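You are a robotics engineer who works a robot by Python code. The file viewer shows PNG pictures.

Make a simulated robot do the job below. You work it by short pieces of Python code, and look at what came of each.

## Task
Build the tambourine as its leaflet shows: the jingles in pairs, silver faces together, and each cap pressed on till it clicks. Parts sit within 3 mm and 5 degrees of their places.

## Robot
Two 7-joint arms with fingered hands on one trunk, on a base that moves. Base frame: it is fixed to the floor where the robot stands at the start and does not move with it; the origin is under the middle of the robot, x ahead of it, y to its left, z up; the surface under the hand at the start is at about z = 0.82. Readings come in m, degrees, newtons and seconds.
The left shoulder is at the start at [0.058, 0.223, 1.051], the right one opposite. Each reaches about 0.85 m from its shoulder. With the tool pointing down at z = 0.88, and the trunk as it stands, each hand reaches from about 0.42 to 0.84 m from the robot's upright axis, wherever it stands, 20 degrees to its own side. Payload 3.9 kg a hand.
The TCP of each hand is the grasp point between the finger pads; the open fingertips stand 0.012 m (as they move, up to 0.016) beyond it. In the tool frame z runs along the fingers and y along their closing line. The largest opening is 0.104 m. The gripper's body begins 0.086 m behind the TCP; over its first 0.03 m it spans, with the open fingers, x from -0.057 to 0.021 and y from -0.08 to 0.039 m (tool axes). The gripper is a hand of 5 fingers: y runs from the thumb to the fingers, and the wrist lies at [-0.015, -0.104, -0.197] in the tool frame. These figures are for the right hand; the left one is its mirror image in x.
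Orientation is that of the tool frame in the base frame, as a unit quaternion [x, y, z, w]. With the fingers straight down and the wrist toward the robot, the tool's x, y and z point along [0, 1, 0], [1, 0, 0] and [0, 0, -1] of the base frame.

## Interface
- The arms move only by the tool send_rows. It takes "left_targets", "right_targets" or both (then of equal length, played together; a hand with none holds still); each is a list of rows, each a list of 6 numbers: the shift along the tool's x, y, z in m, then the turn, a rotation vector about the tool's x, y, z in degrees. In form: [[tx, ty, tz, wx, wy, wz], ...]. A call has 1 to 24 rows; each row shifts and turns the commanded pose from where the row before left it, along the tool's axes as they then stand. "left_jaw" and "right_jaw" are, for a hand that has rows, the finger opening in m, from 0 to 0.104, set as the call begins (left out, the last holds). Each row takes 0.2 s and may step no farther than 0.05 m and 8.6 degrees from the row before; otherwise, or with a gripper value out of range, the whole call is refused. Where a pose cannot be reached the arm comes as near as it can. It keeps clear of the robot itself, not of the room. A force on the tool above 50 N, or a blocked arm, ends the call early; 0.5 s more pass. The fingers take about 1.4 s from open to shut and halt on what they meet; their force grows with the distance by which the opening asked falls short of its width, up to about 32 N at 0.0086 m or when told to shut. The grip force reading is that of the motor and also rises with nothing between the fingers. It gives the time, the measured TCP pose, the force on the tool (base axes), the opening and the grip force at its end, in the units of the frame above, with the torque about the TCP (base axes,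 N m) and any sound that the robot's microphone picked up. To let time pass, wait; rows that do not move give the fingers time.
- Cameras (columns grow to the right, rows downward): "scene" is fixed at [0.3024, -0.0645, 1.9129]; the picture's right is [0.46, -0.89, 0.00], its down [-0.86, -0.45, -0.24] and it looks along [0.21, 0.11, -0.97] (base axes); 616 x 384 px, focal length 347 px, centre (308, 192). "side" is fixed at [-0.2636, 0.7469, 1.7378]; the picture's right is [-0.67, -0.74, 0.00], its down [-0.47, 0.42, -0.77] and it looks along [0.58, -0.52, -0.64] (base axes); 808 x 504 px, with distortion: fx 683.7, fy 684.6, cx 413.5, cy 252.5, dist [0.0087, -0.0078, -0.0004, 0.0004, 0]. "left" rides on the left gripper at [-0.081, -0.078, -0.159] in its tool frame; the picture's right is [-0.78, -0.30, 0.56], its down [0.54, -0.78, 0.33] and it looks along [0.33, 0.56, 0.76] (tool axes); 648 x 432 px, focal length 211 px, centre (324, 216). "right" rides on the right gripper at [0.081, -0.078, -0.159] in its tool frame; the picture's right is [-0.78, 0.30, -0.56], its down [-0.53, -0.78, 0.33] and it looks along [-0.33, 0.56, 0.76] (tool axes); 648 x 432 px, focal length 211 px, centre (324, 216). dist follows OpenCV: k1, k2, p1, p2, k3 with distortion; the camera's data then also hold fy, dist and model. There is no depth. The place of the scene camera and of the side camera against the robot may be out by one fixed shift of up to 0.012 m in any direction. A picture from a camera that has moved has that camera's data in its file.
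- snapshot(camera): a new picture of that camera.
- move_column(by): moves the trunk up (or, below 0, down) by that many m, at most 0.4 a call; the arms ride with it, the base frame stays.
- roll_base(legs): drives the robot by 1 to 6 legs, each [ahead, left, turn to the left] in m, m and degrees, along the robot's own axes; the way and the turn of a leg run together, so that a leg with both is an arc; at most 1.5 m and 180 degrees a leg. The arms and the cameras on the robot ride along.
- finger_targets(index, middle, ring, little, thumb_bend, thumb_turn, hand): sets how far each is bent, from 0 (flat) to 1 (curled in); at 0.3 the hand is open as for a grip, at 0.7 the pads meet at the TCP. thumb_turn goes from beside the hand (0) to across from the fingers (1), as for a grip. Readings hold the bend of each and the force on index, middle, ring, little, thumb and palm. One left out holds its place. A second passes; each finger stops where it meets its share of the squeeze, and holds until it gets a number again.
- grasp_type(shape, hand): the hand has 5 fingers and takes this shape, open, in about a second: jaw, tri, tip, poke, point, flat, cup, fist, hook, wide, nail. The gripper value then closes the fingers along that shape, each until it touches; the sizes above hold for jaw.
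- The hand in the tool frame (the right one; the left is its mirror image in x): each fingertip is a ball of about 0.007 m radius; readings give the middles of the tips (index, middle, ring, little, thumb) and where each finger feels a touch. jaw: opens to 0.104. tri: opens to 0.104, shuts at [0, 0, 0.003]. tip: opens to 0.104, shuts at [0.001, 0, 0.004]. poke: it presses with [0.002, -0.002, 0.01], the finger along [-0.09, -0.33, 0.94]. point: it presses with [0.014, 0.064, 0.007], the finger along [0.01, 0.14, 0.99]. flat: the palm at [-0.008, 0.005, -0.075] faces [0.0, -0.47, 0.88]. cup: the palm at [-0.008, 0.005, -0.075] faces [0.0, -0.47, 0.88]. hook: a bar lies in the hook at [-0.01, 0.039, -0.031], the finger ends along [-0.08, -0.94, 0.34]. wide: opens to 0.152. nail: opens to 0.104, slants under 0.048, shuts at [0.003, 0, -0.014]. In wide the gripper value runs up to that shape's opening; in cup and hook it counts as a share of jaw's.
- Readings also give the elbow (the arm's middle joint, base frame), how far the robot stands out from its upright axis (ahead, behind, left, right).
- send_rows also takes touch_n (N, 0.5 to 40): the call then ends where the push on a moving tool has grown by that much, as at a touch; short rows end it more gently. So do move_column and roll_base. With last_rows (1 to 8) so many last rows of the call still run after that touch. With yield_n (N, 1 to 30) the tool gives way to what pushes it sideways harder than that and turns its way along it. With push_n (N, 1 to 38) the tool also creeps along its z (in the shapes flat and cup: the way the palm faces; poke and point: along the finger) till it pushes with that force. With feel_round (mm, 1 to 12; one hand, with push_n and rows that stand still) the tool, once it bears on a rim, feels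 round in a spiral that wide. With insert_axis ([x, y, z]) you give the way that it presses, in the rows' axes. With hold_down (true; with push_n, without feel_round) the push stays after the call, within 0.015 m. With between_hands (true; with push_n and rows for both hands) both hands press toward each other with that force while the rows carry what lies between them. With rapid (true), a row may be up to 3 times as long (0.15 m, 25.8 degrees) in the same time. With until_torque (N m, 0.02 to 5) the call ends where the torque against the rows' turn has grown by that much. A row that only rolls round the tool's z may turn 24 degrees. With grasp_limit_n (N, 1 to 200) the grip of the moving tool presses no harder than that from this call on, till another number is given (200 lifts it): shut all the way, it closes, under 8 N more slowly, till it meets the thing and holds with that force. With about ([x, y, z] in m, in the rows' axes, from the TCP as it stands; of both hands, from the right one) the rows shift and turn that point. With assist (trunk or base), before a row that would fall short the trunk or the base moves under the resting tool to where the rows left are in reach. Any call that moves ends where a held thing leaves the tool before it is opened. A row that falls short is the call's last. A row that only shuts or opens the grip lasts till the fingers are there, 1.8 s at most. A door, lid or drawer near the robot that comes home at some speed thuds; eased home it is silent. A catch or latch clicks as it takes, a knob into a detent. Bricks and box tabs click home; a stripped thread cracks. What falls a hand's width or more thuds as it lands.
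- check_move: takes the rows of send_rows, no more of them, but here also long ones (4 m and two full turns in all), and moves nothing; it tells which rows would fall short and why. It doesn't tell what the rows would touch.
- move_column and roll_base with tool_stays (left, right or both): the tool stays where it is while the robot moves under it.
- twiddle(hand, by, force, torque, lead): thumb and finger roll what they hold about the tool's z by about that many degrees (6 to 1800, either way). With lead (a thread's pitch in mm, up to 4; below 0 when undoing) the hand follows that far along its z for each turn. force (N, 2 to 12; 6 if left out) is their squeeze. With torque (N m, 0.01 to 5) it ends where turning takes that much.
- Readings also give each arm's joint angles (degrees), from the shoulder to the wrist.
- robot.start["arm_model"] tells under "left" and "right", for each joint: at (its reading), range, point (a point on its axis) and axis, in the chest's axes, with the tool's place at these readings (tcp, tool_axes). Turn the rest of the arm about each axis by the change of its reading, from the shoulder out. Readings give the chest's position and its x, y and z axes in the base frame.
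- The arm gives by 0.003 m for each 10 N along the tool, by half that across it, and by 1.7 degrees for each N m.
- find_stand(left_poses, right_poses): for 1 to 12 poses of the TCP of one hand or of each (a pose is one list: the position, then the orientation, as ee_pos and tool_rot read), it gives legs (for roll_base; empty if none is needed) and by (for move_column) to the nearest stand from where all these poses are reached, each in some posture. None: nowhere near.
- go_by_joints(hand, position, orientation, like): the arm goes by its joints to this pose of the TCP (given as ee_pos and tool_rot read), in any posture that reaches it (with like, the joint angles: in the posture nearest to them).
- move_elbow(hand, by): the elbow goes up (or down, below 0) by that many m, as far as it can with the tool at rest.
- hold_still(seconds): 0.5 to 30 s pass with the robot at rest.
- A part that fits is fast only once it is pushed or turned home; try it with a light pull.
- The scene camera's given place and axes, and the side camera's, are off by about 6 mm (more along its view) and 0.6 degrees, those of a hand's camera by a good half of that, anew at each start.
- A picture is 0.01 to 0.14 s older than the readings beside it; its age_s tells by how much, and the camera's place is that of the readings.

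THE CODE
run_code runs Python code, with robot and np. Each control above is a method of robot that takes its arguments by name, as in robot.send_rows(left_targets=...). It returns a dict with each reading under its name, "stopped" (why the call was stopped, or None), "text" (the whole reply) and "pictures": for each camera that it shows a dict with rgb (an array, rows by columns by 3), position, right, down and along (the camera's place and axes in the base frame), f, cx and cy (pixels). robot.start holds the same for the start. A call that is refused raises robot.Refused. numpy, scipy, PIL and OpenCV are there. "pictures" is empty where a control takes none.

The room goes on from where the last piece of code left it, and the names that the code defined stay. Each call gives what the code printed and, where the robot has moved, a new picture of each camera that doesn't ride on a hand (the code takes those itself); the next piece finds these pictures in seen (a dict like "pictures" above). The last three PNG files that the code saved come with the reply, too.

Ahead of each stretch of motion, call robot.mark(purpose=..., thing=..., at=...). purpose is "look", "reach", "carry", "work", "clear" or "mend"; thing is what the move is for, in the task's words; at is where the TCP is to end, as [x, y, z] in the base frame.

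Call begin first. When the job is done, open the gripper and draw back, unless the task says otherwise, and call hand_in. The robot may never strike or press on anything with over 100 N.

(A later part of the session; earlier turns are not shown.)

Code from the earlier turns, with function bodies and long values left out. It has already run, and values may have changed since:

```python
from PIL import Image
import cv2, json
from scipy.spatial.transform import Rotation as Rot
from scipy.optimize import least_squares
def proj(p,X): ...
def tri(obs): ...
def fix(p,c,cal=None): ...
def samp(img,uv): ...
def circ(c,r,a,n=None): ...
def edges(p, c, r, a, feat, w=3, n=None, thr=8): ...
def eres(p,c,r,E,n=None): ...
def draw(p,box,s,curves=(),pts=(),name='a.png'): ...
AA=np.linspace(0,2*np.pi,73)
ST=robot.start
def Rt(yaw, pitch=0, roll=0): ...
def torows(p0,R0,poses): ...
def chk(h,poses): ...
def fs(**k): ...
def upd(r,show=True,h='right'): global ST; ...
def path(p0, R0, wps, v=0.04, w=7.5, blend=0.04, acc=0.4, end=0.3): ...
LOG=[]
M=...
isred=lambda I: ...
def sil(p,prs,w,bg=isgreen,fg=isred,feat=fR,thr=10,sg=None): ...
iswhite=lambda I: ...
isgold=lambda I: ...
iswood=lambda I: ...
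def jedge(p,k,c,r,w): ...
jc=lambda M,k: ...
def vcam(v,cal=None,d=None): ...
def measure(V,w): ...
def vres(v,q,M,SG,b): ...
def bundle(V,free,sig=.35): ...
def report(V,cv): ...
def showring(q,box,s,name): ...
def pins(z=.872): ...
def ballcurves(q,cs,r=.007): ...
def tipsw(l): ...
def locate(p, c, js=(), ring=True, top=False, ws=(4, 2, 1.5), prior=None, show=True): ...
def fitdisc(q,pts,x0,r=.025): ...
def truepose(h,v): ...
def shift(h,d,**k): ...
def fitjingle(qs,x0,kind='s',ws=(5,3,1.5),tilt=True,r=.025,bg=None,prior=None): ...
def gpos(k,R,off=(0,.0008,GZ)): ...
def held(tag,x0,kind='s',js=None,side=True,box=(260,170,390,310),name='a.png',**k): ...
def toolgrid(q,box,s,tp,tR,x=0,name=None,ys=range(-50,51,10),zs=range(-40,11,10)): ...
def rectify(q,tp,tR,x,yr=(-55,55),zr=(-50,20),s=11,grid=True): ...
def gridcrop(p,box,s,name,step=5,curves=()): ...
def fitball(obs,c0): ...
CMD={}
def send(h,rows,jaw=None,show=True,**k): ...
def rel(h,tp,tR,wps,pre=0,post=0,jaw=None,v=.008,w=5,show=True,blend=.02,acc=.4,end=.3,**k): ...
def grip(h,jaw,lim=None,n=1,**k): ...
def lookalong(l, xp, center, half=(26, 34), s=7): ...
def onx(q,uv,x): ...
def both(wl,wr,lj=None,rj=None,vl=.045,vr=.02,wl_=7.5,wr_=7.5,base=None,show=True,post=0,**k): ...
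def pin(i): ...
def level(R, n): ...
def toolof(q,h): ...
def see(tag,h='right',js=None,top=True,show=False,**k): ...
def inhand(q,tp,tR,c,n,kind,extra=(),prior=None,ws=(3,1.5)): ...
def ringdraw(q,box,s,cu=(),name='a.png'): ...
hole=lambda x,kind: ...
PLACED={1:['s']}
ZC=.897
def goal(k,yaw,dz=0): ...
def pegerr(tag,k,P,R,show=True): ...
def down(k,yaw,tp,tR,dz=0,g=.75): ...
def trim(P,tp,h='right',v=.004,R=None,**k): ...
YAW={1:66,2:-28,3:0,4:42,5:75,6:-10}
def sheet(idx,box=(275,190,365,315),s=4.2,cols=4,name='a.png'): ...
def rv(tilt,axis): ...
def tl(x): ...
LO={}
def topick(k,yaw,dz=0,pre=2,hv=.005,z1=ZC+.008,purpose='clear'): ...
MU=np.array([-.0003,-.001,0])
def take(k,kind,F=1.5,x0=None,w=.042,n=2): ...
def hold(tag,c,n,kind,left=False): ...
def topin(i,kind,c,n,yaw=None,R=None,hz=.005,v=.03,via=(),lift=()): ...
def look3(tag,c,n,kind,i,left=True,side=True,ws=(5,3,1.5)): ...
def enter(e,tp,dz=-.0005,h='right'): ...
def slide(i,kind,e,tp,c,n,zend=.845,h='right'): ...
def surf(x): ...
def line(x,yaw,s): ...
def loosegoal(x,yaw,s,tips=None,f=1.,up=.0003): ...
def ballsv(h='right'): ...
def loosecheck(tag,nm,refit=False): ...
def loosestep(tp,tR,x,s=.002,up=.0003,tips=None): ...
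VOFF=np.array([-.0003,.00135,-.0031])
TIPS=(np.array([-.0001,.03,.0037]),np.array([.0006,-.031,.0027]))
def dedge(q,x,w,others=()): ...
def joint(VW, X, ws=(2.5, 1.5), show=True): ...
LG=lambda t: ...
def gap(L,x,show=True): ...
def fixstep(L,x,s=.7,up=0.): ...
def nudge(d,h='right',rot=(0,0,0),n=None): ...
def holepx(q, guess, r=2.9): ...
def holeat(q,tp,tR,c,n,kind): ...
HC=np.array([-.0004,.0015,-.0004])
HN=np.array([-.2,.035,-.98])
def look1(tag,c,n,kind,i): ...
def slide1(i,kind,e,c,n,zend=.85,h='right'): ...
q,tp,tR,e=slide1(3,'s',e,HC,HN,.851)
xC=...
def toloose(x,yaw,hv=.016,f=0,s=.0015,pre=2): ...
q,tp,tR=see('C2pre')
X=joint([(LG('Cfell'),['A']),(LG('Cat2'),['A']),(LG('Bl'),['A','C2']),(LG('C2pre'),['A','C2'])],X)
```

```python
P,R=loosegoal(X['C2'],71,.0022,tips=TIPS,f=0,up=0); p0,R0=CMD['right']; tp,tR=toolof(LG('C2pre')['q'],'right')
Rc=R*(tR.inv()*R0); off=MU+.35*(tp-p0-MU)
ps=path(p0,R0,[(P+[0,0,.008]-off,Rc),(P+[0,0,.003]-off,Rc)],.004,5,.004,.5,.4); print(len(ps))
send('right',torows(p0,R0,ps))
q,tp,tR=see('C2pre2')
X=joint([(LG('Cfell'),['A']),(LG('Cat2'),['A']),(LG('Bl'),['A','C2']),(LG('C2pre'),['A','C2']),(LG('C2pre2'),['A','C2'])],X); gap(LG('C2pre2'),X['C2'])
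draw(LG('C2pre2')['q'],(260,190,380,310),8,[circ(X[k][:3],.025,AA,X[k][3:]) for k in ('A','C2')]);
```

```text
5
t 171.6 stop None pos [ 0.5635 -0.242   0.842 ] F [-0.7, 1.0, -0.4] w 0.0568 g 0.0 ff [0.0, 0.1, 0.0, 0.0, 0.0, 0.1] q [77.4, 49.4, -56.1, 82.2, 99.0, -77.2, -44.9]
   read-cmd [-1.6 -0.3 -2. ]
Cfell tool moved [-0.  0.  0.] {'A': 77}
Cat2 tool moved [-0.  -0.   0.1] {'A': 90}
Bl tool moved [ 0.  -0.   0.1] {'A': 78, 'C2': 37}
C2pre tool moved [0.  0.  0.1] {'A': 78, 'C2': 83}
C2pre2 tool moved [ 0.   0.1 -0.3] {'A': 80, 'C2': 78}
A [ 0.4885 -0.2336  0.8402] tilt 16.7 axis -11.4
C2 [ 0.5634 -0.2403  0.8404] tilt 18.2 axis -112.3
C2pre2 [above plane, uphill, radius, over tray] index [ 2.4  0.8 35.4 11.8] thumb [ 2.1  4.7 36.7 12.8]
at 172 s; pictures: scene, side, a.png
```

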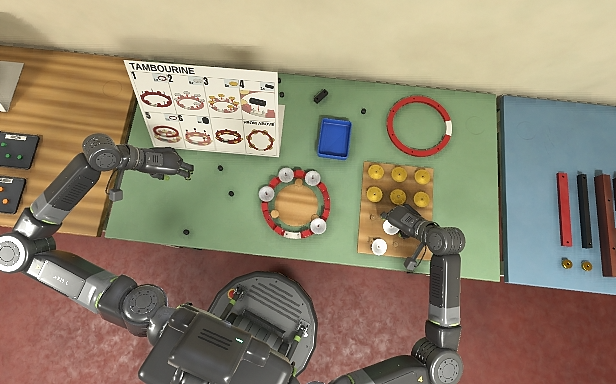

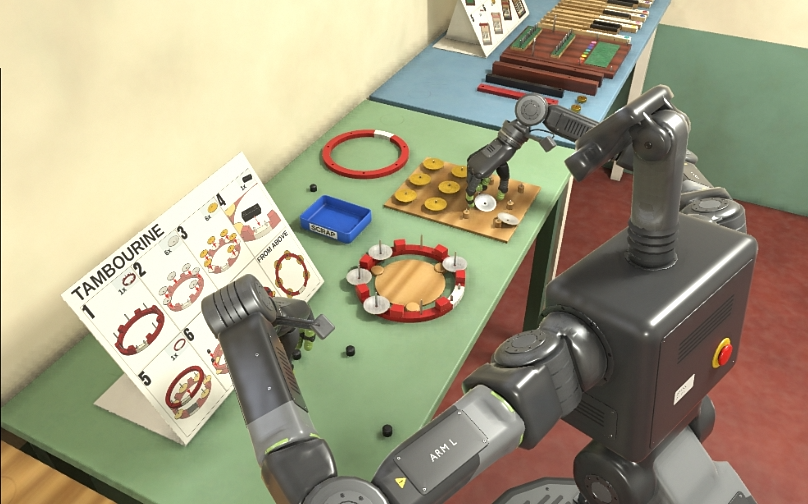

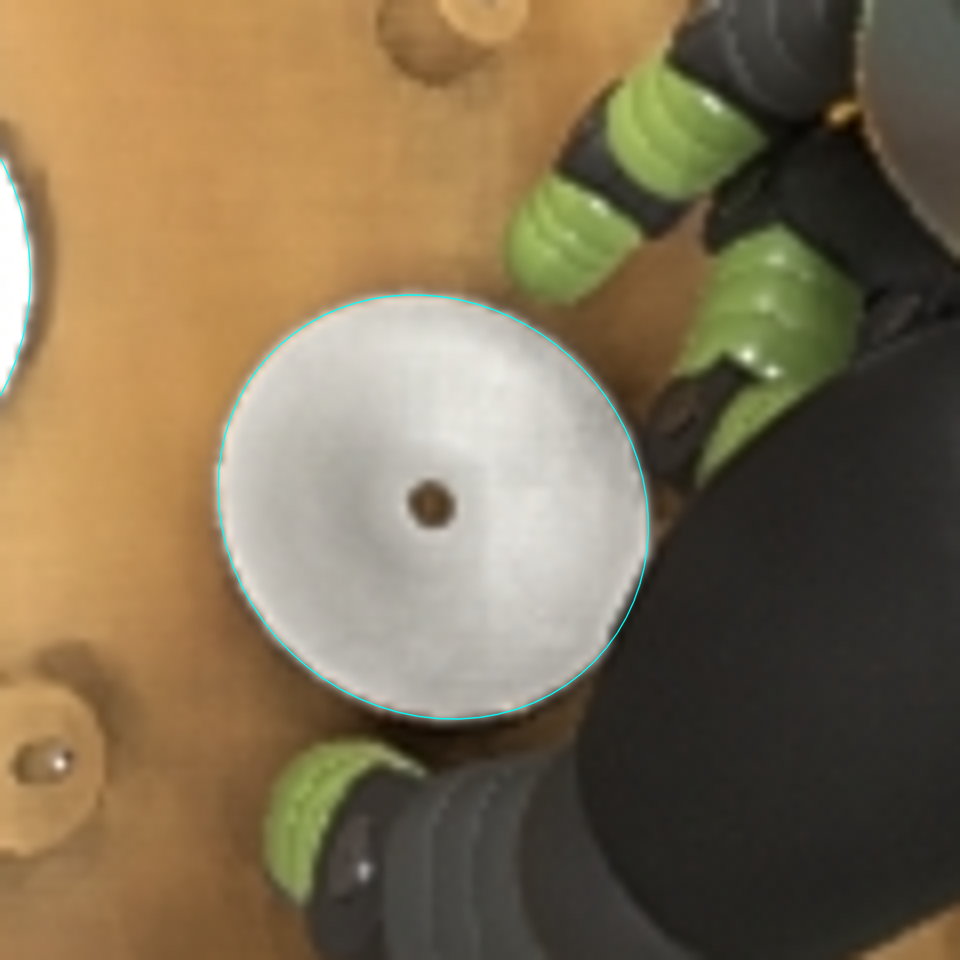

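```python
d,tp,tR=fixstep(LG('C2pre2'),X['C2'],s=2.0,up=-.3); nudge(d)
q,tp,tR=see('C2at')
X=joint([(LG('Cfell'),['A']),(LG('Cat2'),['A']),(LG('Bl'),['A','C2']),(LG('C2pre'),['A','C2']),(LG('C2at'),['A','C2'])],X,show=False); o=gap(LG('C2at'),X['C2']); print(ST.get('right_touch'))
def pinch(key,tag):
    r=grip('right',.043,2,n=3)
    q,tp,tR=see(tag); x=fitjingle([q],X[key],'s',ws=(4,2,1.5),prior=np.array([.003,.003,.0005,.2,.2])); print((x-X[key])*1000,tl(x))
    draw(q,(260,190,380,310),8,[circ(x[:3],.025,AA,x[3:])]); return q,tp,tR,x
if abs(o[:,0].mean()-.2)<.6: q,tp,tR,x=pinch('C2','C2g')
```

```text
step [-0.   0.2 -2.1]
t 172.3 stop None pos [ 0.5641 -0.2423  0.8395] F [0.3, 0.0, 0.4] w 0.0568 g 0.0 ff [0.0, 0.0, 0.0, 0.0, 0.1, 0.1] q [77.1, 49.3, -56.1, 82.1, 98.9, -76.9, -45.1]
   read-cmd [-0.9 -0.9 -2.4]
C2at [above plane, uphill, radius, over tray] index [-0.  -0.1 35.6  9.3] thumb [-0.2  3.8 36.3 10.4]
None
t 173.4 stop None pos [ 0.5641 -0.2422  0.8397] F [-0.1, 0.0, 0.6] w 0.046 g 1.8 ff [1.7, 0.0, 0.1, 0.0, 1.6, 0.0] q [77.1, 49.3, -56.1, 82.1, 98.9, -77.0, -45.1]
   read-cmd [-0.9 -0.8 -2.2]
   tips [-0.0002, 0.0289, 0.0041] [-0.0089, -0.0049, -0.0495] [0.0, -0.0317, 0.0038] [('right_touch', [[-0.0002, 0.0232, 0.0042], None, None, None, [0.0001, -0.0258, 0.0031]])]
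jingle [ 0.5632 -0.2417  0.8403] tilt [ -7.5 -17. ] n [107] rms 0.27 sd [0.2 0.1 0.4] [0.6 0.6]
[ -0.186   -1.3445  -0.136  -12.0634  -7.7206] tilt 18.6 axis -113.6
at 173 s; pictures: scene, side, a.png
```

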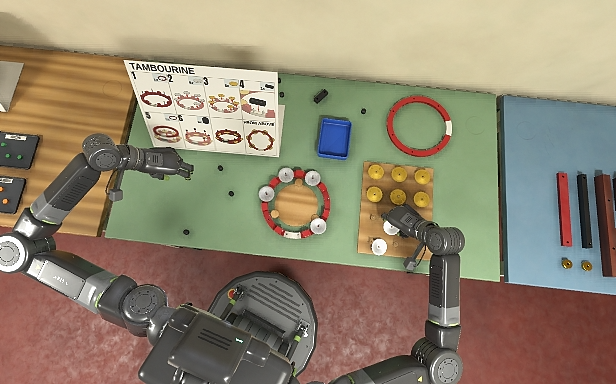

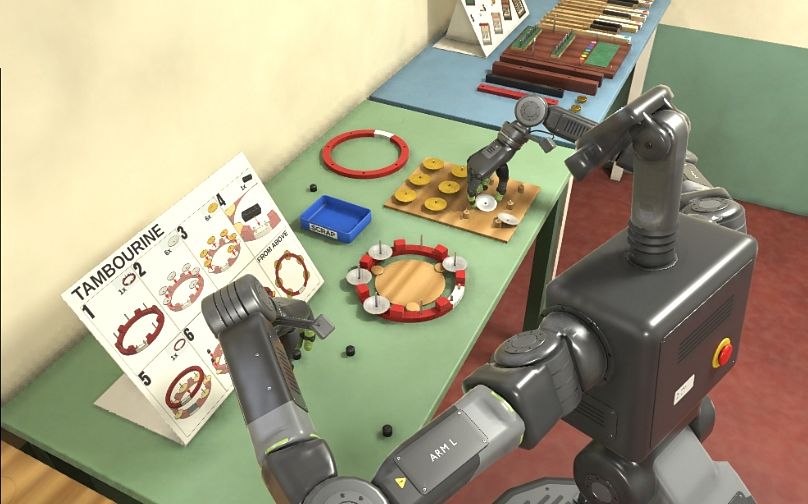

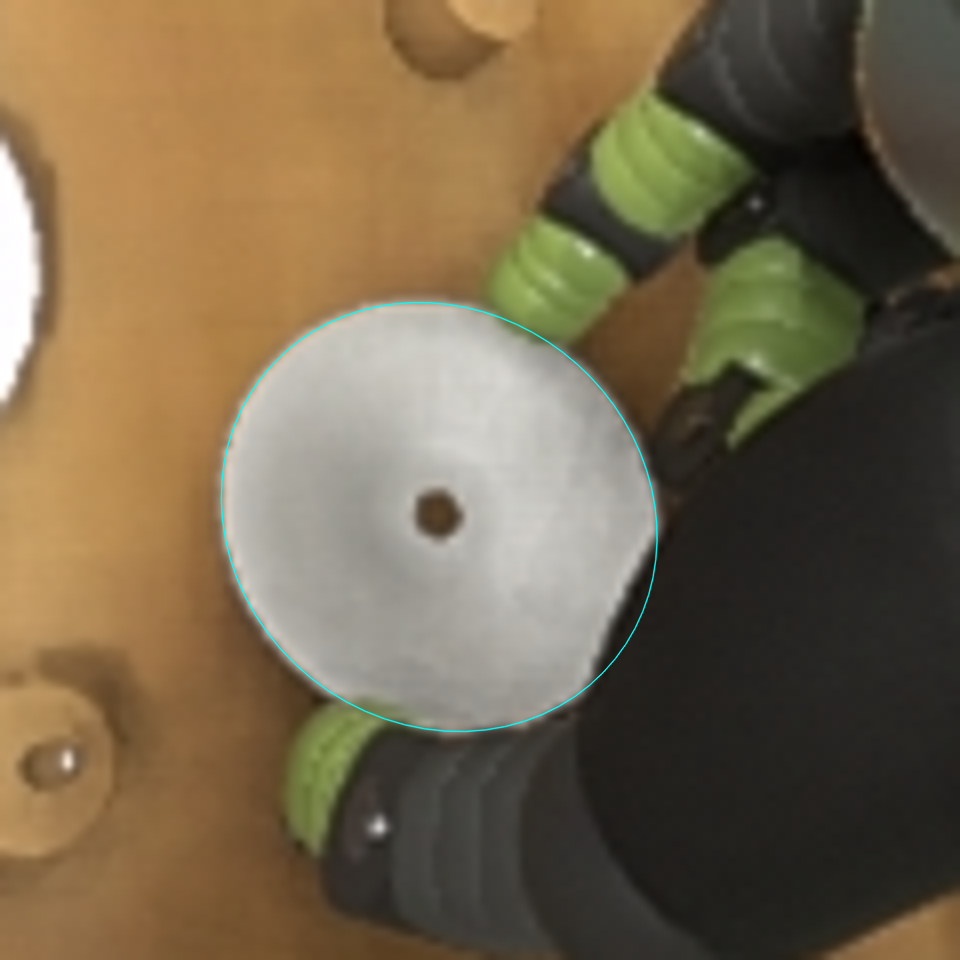

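```python
HC=tR.inv().apply(x[:3]-tp); HN=tR.inv().apply(Rot.from_rotvec([*x[3:],0]).apply([0,0,1])); print(HC*1000,HN)
def partlevel(R,n,f): return Rot.from_rotvec((level(R,n)*R.inv()).as_rotvec()*f)*R
p0,R0=CMD['right']
for yaw in (5,-5):
    R=partlevel(Rt(yaw,1.5),HN,.7); t=chk('right',[(p0+[0,0,.05],R0),(pin(6)+[0,0,.03],R),(pin(6)-[0,0,.025],R)]); print(yaw,t[:400])
```

```text
[1.6754 0.3339 0.5017] [ 0.3177  0.0282 -0.9478]
5 every row is in reach
right fingertips at the last pose, as now bent (base frame): [[0.432, 0.111, 0.846], [0.399, 0.088, 0.895], [0.397, 0.07, 0.9], [0.397, 0.058, 0.903], [0.371, 0.106, 0.845]]
-5 every row is in reach
right fingertips at the last pose, as now bent (base frame): [[0.432, 0.106, 0.846], [0.396, 0.088, 0.895], [0.391, 0.071, 0.9], [0.389, 0.059, 0.903], [0.371, 0.112, 0.845]]
at 173 s; pictures: scene, side
```

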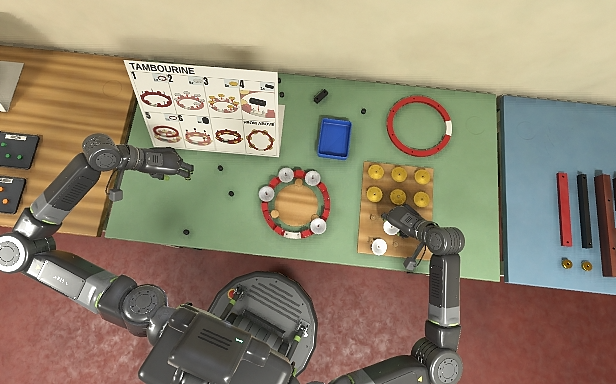

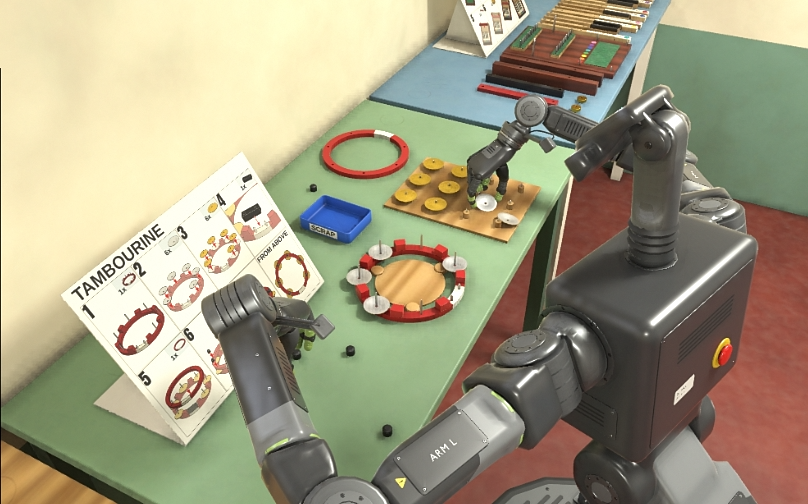

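```python
def topin(i,kind,c,n,yaw=None,R=None,hz=.005,v=.03,via=(),lift=(),away=(0,0,0)):
    p0,R0=CMD['right']; R=Rt(YAW[i] if yaw is None else yaw,1.5) if R is None else R
    hc=c+np.asarray(n)*(-.004 if kind=='s' else .004)
    hov=pin(i)+[0,0,hz]-R.apply(hc)-MU
    robot.mark(purpose='carry',thing=('silver' if kind=='s' else 'gold')+'-up jingle onto pin %d'%i,at=[float(hov[0]),float(hov[1]),.848])
    ps=[(p0+[0,0,z]+np.array(away)*z,R0) for z in lift]; s=ps[-1][0] if ps else p0
    d=np.r_[hov[:2]-p0[:2],0]; d/=np.linalg.norm(d); zc=max(.893,hov[2]+.012)
    ps+=path(s,R0,[(np.r_[s[:2]+d[:2]*.01,zc],R0)]+list(via)+[(np.r_[hov[:2],zc],R),(hov,R)],v,6.5,.02,.25,.15)
    print('rows',len(ps)); rows=torows(p0,R0,ps); nb=-(-len(rows)//24); m=-(-len(rows)//nb)
    for j in range(0,len(rows),m):
        r=send('right',rows[j:j+m])
        if r['stopped']: break
    return r
HC=np.array([.0017,.0003,.0003]); R=partlevel(Rt(5,1.5),HN,.7)
topin(6,'s',HC,HN,R=R,v=.038,lift=(.002,.005,.010),away=(-.25,.1,0))
q,tp,tR,x,e3,c3,n3=look3('p6a',HC,HN,'s',6)
Xh=holeat(q,tp,tR,HC,HN,'s'); print((Xh-pin(6))*1000,ST.get('right_touch'))
```

```text
rows 20
t 177.7 stop stopped in row 20 (right hand): the held thing left the tool; the commanded pose is now the measured one pos [0.4044 0.0968 0.8934] F [-0.4, -0.2, -0.7] w 0.0434 g 0.1 ff [0.0, 0.0, 0.0, 0.0, 0.1, 0.0] q [89.7, 8.9, -75.7, 120.4, 46.5, -100.8, 98.4]
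   read-cmd [0. 0. 0.]
jingle [0.3968 0.1034 0.896 ] tilt [-14.6 -80.7] n [55, 6, 7] rms 0.46 sd [0.7 0.4 1.3] [1.4 0.5]
hole-pin [-2.4 -4.9 23.5] in tool [ 6.3 -7.  -0.6] [ 0.303 -0.948 -0.099] tilt 82.0 axis -100.2 vis-cmd [0.  1.3 0.8]
hole px [315.6466 256.689 ] guess [314.8 254.4] in tool [-0.9 -1.5  3.6]
[-0.0544 -9.652  18.4351] None
at 178 s; pictures: scene, side, a.png, b.png
```

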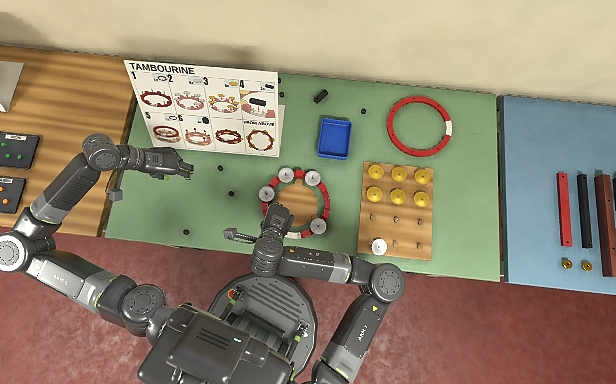

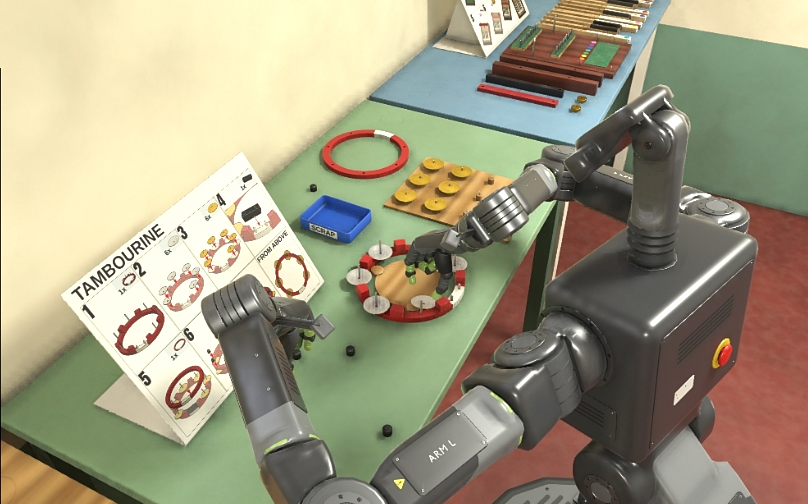

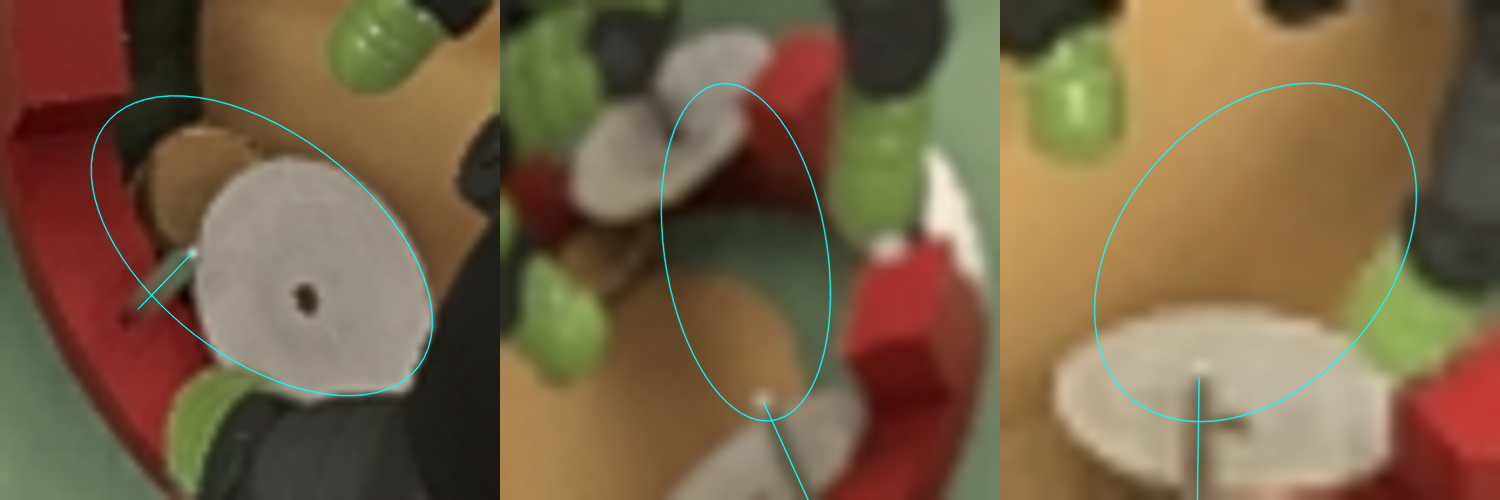

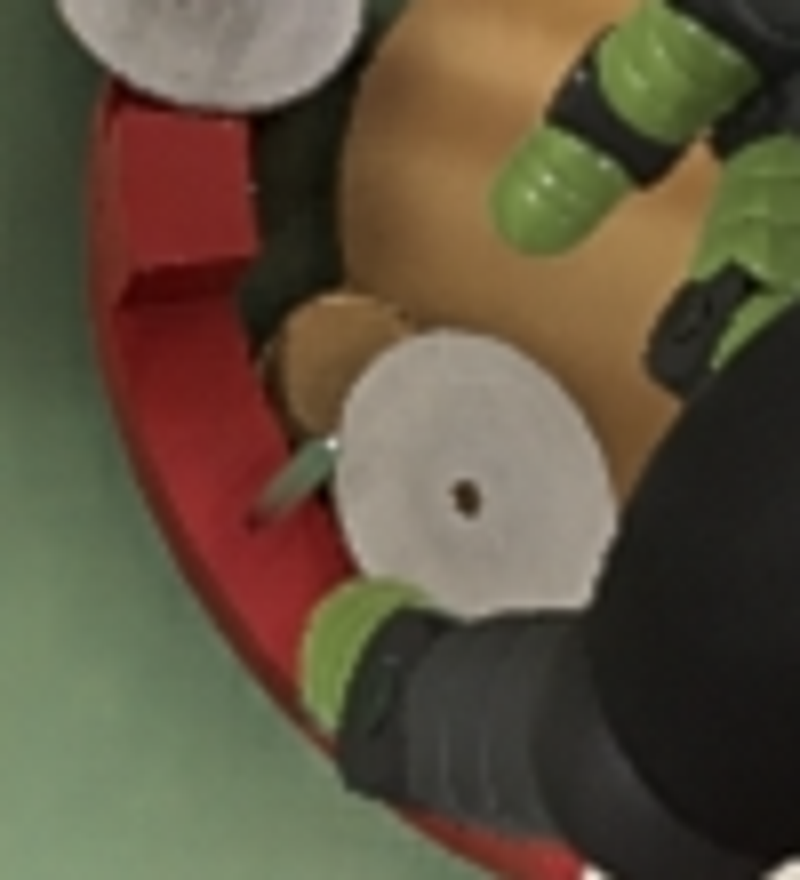

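```python
q=LG('p6a')['q']; ql=LG('p6al')['q']; qs_=fix(robot.snapshot(camera='side')['pictures']['side'],'side')
c0,_=tri([(qs_,(423.5,303)),(q,(proj(q,x[:3])[0].astype(int)+[-50+470/8,-55+485/8]))]); print(c0,_)
x=fitjingle([q],np.r_[c0[:2],.84,0,0],'s',ws=(6,4,2),prior=np.array([.01,.01,.003,.3,.3])); x=fitjingle([q,ql,qs_],x,'s',ws=(3,2,1.5)); print(x,tl(x)); xD=x
ims=[]
for z in (q,ql,qs_):
    u=proj(z,x[:3])[0].astype(int); w=55 if z is q else 30
    ims.append(cv2.resize(draw(z,(u[0]-w,u[1]-w,u[0]+w,u[1]+w),330/w,[circ(x[:3],.025,AA,x[3:])],name=None),(660,660)))
Image.fromarray(np.hstack(ims)).save('a.png'); Image.fromarray(q['rgb']).resize((1296,864),Image.BICUBIC).save('b.png')
d=x[:2]-[M['cx'],M['cy']]; print(np.linalg.norm(d),np.degrees(np.arctan2(d[1],d[0])),{k:round(v,4) for k,v in M.items() if k[0] not in 'sg'})
print(ST['text'][-900:])
```

```text
[0.4253 0.0816 0.8326] [-0.3426 -0.1479 -0.0015  0.2266]
jingle [0.4341 0.0788 0.8196] tilt [ 1.2 12. ] n [117] rms 0.47 sd [0.7 0.3 1.4] [0.8 0.7]
jingle [0.4259 0.0801 0.8334] tilt [9.8 9.3] n [98, 62, 89] rms 0.38 sd [0.2 0.1 0.3] [0.5 0.3]
[0.4259 0.0801 0.8334 0.1714 0.1631] tilt 13.6 axis 43.6
0.06768952818057042 160.2636493113552 {'cx': np.float64(0.4896), 'cy': np.float64(0.0573), 'th': np.float64(-2.7706), 'z0': np.float64(0.8244), 'hr': np.float64(0.0116), 'hp': np.float64(0.0159), 'ri': np.float64(0.0908), 'ro': np.float64(0.1088), 'pw': np.float64(0.1097), 'tx': np.float64(0.9226), 'ty': np.float64(-0.1843), 'ht': np.float64(0.0111), 'zs': np.float64(0.8506), 'zg': np.float64(0.8433), 'rj': np.float64(0.0249)}
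7]
right_ft_torque: [-0.01, 0.01, 0.01]
right_gripper_width: 0.0434
right_grasp_force: 0.1
right_shape: tip
right_bend: [0.53, 0.93, 0.95, 0.96, 0.53, 1.0]
right_finger forces: [0.0, 0.0, 0.0, 0.0, 0.1, 0.0]
right_fingertips: [[-0.0002, 0.0276, 0.004], [-0.0091, -0.0046, -0.0471], [-0.0254, -0.0068, -0.0538], [-0.0359, -0.0078, -0.0618], [0.0002, -0.0305, 0.0024]]
right_joint angles: [89.7, 8.9, -75.7, 120.4, 46.5, -100.8, 98.4]
right_elbow: [0.3823, -0.2548, 0.9989]
right joints allow a turn about the tool's z of: [80.0, -250.0]
trunk travel left (down, up): [-0.175, 0.217]
robot x, y, heading: [-0.0033, -0.0019, 0.0]
stands out: [0.455, 0.424, 0.615, 0.324]
chest position: [0.0191, 0.001, 1.0573]
chest axes: [[0.9858, -0.0003, -0.1682], [0.0, 1.0, -0.0017], [0.1682, 0.0017, 0.9858]]
stopped in row 20 (right hand): the held thing left the tool; the commanded pose is now the measured one
at 178 s; pictures: a.png, b.png
```

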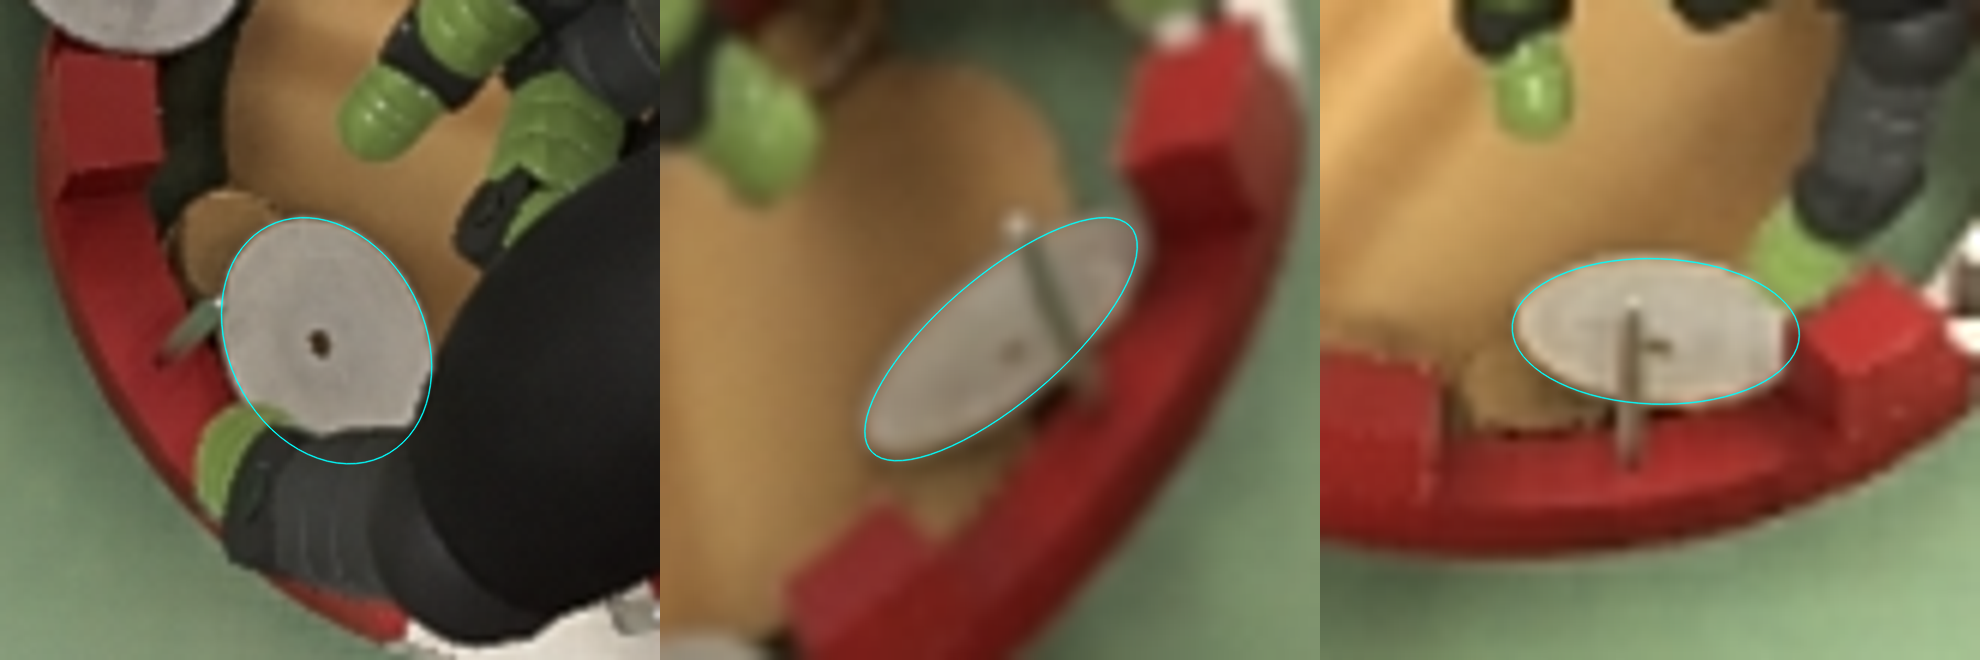

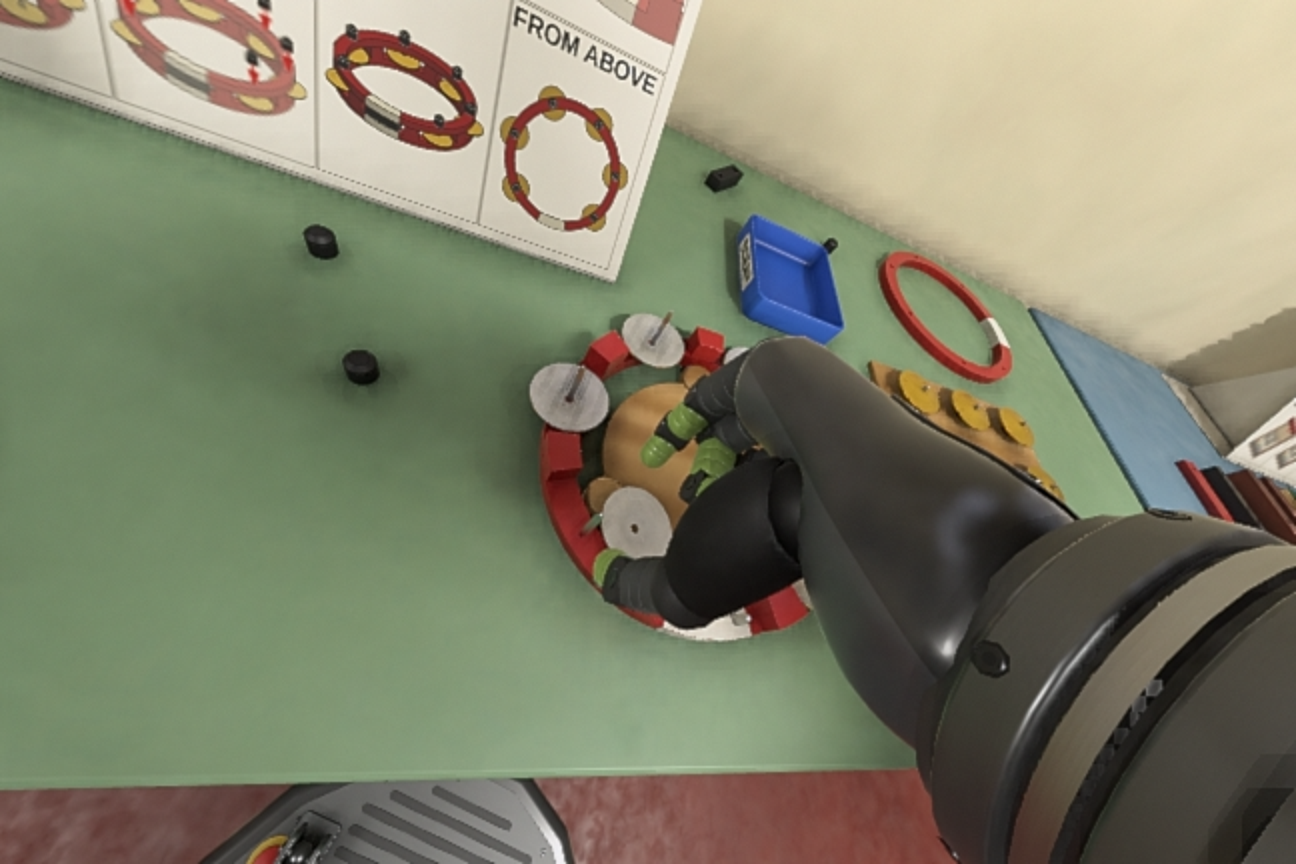

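```python
fW=lambda I:(I[...,0]-I[...,1])*2.0
def fitcirc(qs,x0,feat,okf,ws=(4,2.5,1.5),pr=(.005,.005,.005,.005)):
    x=np.array(x0,float); A3=np.linspace(0,2*np.pi,160,endpoint=False)
    for w in ws:
        Es=[]
        for q_ in qs:
            a,e,n=edges(q_,x[:3],x[3],A3,feat,w); I=samp(q_['rgb'],e-1.7*n); O=samp(q_['rgb'],e+2*n)
            P_=circ(x[:3],x[3],a); far=((q_['position']-P_)[:,:2]*(P_-x[:3])[:,:2]).sum(1)<0
            ok=okf(I,O)&far; Es.append((a[ok],e[ok],n[ok]))
        def f(x):
            e=np.concatenate([eres(q_,x[:3],x[3],E) for q_,E in zip(qs,Es) if len(E[0])])/.3
            return np.r_[np.sign(e)*np.sqrt(2*(np.sqrt(1+e*e)-1))*.6,(x-x0)/pr]
        s=least_squares(f,x,x_scale=.001); x=s.x
    print(np.round(x,4),[len(E[0]) for E in Es],np.round(np.sqrt(np.diag(np.linalg.inv(s.jac.T@s.jac)))*1000,1)); return x
wood=lambda I,O:(I[:,0]>I[:,1]*1.15)&(I[:,0]<I[:,1]*1.7)&(I[:,1]>I[:,2]*1.2)&(O[:,1]>O[:,0])
QS=[LG(t)['q'] for t in ('p1a','p1b','p5b','p4b','p3a','p6a','p1al','p6al')]
PL=fitcirc(QS,[M['cx'],M['cy'],.827,.07],fW,wood)
K6=fitcirc(QS[:4]+[QS[5]],[.4299,.1027,.8325,.011],fW,wood,ws=(3,2,1.5))
ims=[]
for z in (LG('p1b')['q'],LG('p4b')['q'],LG('p6a')['q']):
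    u=proj(z,K6[:3])[0].astype(int); w=45
    ims.append(cv2.resize(draw(z,(u[0]-w,u[1]-w,u[0]+w,u[1]+w),300/w,[circ(K6[:3],K6[3],AA),circ(PL[:3],PL[3],AA)],name=None),(600,600)))
Image.fromarray(np.hstack(ims)).save('a.png')
# nail shape seen in the plane of the fingers
ims=[]
for i in (35,38,37):
    L=LOG[i]; qq=fix(L['p'],'right'); t_,R_=toolof(qq,'right'); im=rectify(qq,t_,R_,1.0,yr=(-70,70),zr=(-55,5),s=9)
    for t in L['tips'][[0,4]]: cv2.circle(im,(int(((t[1]+VOFF[1])*1000+70)*9),int(((t[2]+VOFF[2])*1000+55)*9)),5,(255,0,0),-1)
    ims.append(im)
Image.fromarray(np.vstack(ims)).save('b.png')
```

```text
[0.4899 0.0572 0.8279 0.0699] [45, 53, 30, 58, 95, 24, 36, 53] [0.  0.1 0.1 0.1]
[0.4313 0.1039 0.8318 0.0136] [31, 31, 28, 56, 1] [0.1 0.1 0.2 0.1]
at 178 s; pictures: a.png, b.png
```

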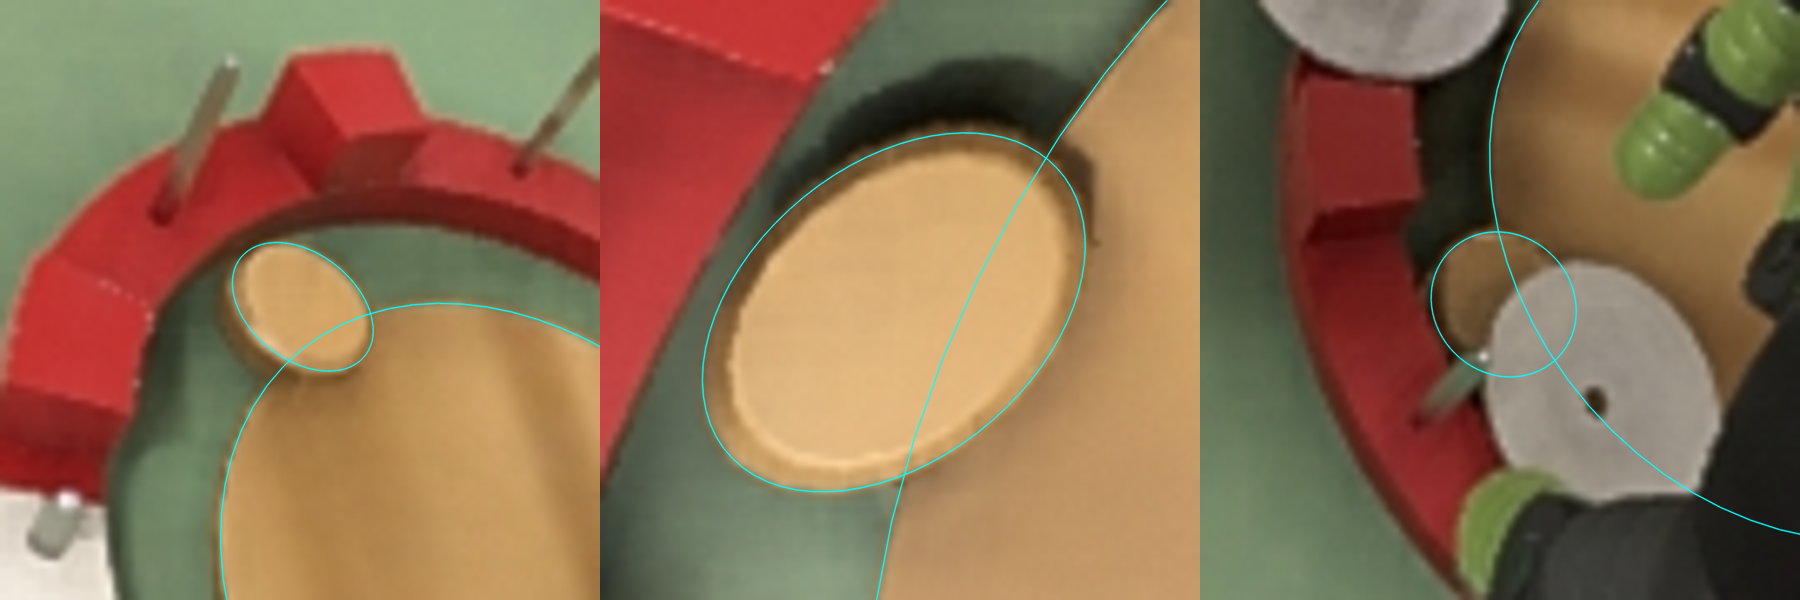

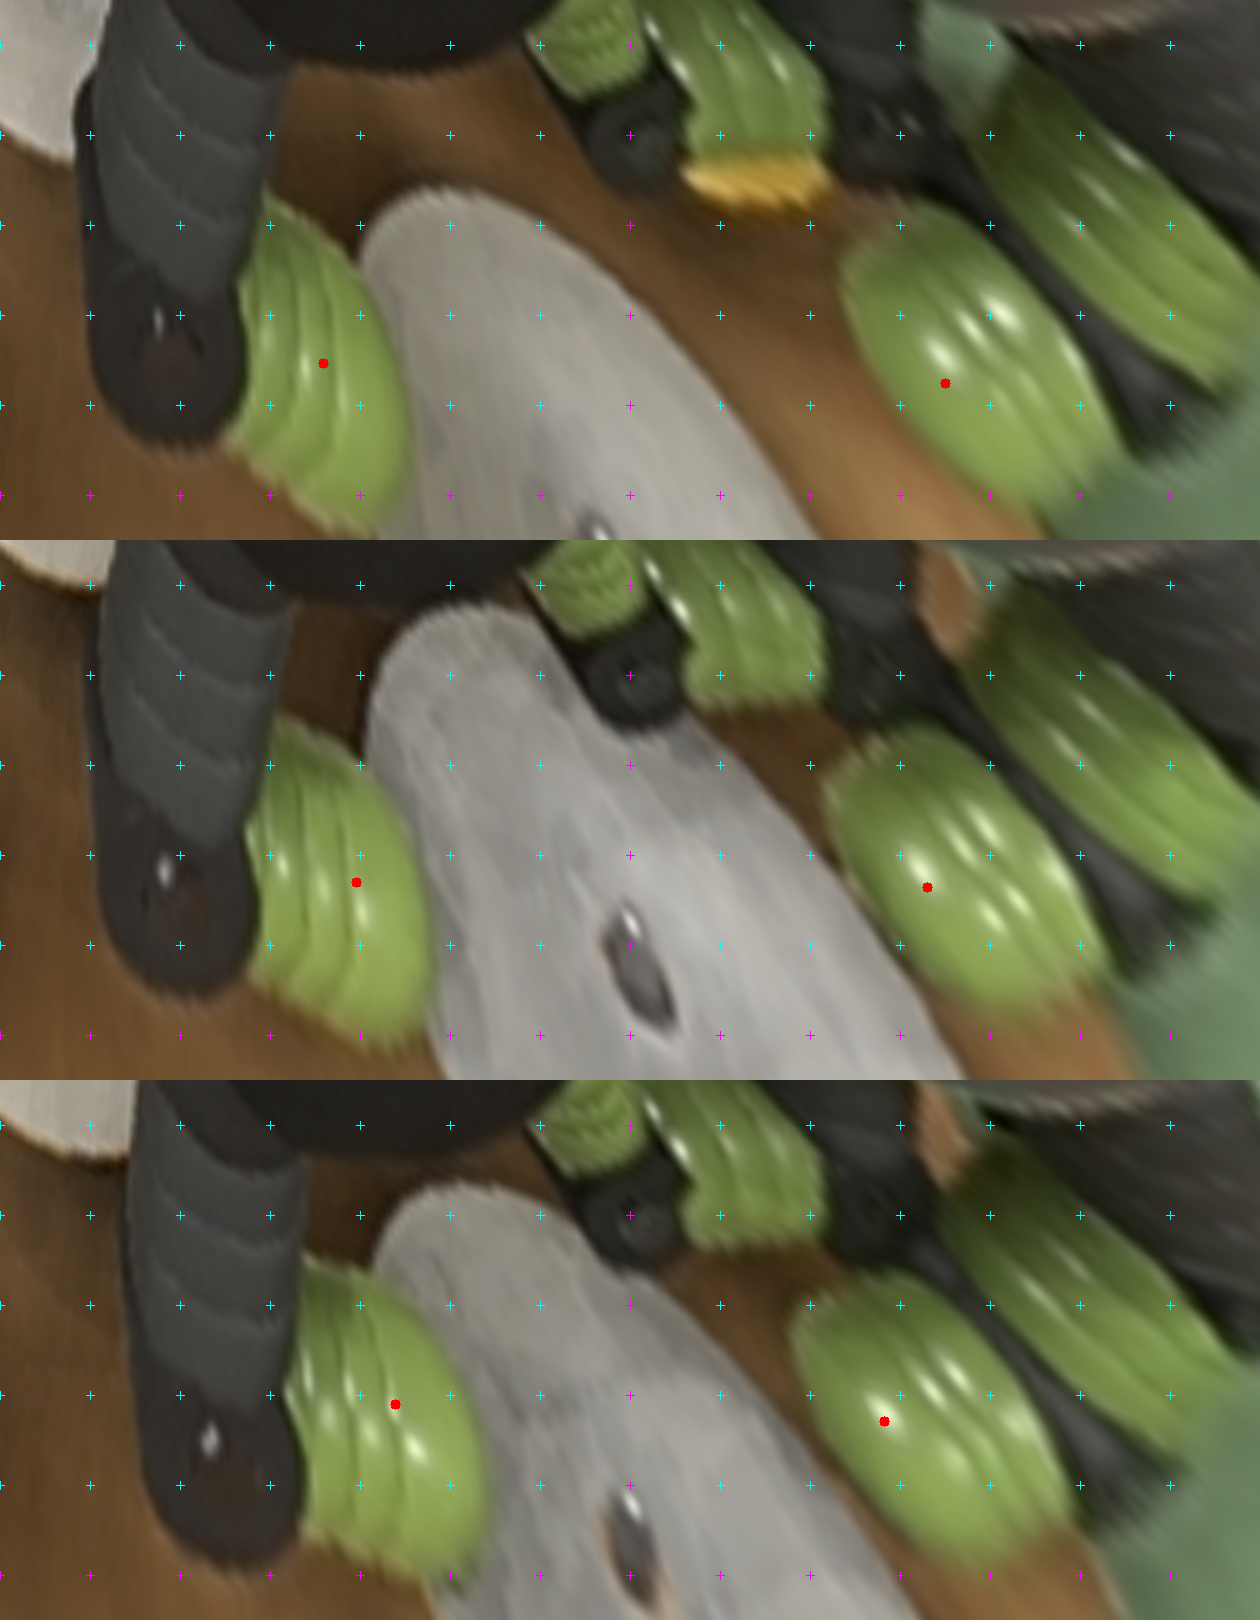

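```python
CEN=np.array([M['cx'],M['cy']]); ur=np.array([np.cos(np.radians(160)),np.sin(np.radians(160))])
R=Rt(-20,0); S0=np.r_[CEN+ur*.0705,.846]; p0,R0=CMD['right']
print(chk('right',[(np.r_[S0[:2],.88],R),(np.r_[S0[:2],.83],R),(np.r_[CEN+ur*.025,.823],R)])[:500])
robot.mark(purpose='mend',thing='silver-up jingle that fell inside the base ring',at=[float(S0[0]),float(S0[1]),.831])
upd(robot.grasp_type(shape='nail',hand='right'))
ps=path(p0,R0,[(np.r_[S0[:2],.878]-MU,R),(S0-MU,R)],.012,6,.01,.4,.3); print(len(ps))
send('right',torows(p0,R0,ps),.052); print(np.array(ST['right_fingertips'])*1000)
q,tp,tR=see('Dpre',show=True); ql=see('Dprel','left',top=False)[0]; qs_=fix(robot.snapshot(camera='side')['pictures']['side'],'side')
x=fitjingle([q,ql,qs_],np.r_[xD[:2],.835,xD[3:]],'s',ws=(3,2,1.5)); print(x,tl(x),tp)
def views(qs,c,cu,ws=(60,30,30),pts=(),name='a.png',S=620):
    ims=[]
    for z,w in zip(qs,ws):
        u=proj(z,c)[0].astype(int); ims.append(cv2.resize(draw(z,(u[0]-w,u[1]-w,u[0]+w,u[1]+w),S/2/w,cu,pts,name=None),(S,S)))
    Image.fromarray(np.hstack(ims)).save(name)
views([q,ql,qs_],x[:3],[circ(x[:3],.025,AA,x[3:])],pts=[tp+tR.apply(b) for b in ballsv()]); Image.fromarray(q['rgb']).resize((1296,864),Image.BICUBIC).save('b.png')
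```

```text
every row is in reach
right fingertips at the last pose, as now bent (base frame): [[0.492, 0.057, 0.819], [0.459, 0.06, 0.87], [0.451, 0.046, 0.878], [0.446, 0.036, 0.885], [0.438, 0.077, 0.82]]
t 178.6 stop None pos [0.4054 0.0983 0.8937] F [0.4, -0.8, 0.4] w 0.0947 g 0.1 ff [0.1, 0.1, 0.0, 0.0, 0.1, 0.1] q [89.7, 8.9, -75.8, 120.3, 46.4, -100.7, 98.3]
10
t 181.2 stop None pos [0.422  0.0829 0.8459] F [0.0, -0.6, -0.9] w 0.0515 g 0.1 ff [0.0, 0.1, 0.1, 0.0, 0.0, 0.1] q [105.1, -2.0, -96.0, 104.6, 63.8, -104.1, 124.0]
   read-cmd [-1.6  0.5 -0.1]
[[ -0.7  32.7 -10.1]
 [ -9.   -4.2 -48.4]
 [-26.   -6.7 -56.3]
 [-35.9  -7.8 -61.8]
 [  1.1 -32.5 -11.8]]
locate n 432 rms 0.3 {'ring': 66, 'top': 143, 'g00': 40, 'g01': 40, 'g02': 20, 'g10': 50, 'g11': 50, 'g12': 23} cam shift [ 0.3 -1.4  1. ] turn [0.07 0.15 0.07]
jingle [0.4248 0.0794 0.8339] tilt [11.   7.7] n [104, 85, 69] rms 0.14 sd [0.1 0.2 0.2] [0.2 0.3]
[0.4248 0.0794 0.8339 0.1924 0.1339] tilt 13.4 axis 34.8 [0.4223 0.0839 0.8463]
at 181 s; pictures: scene, side, a.png, b.png
```

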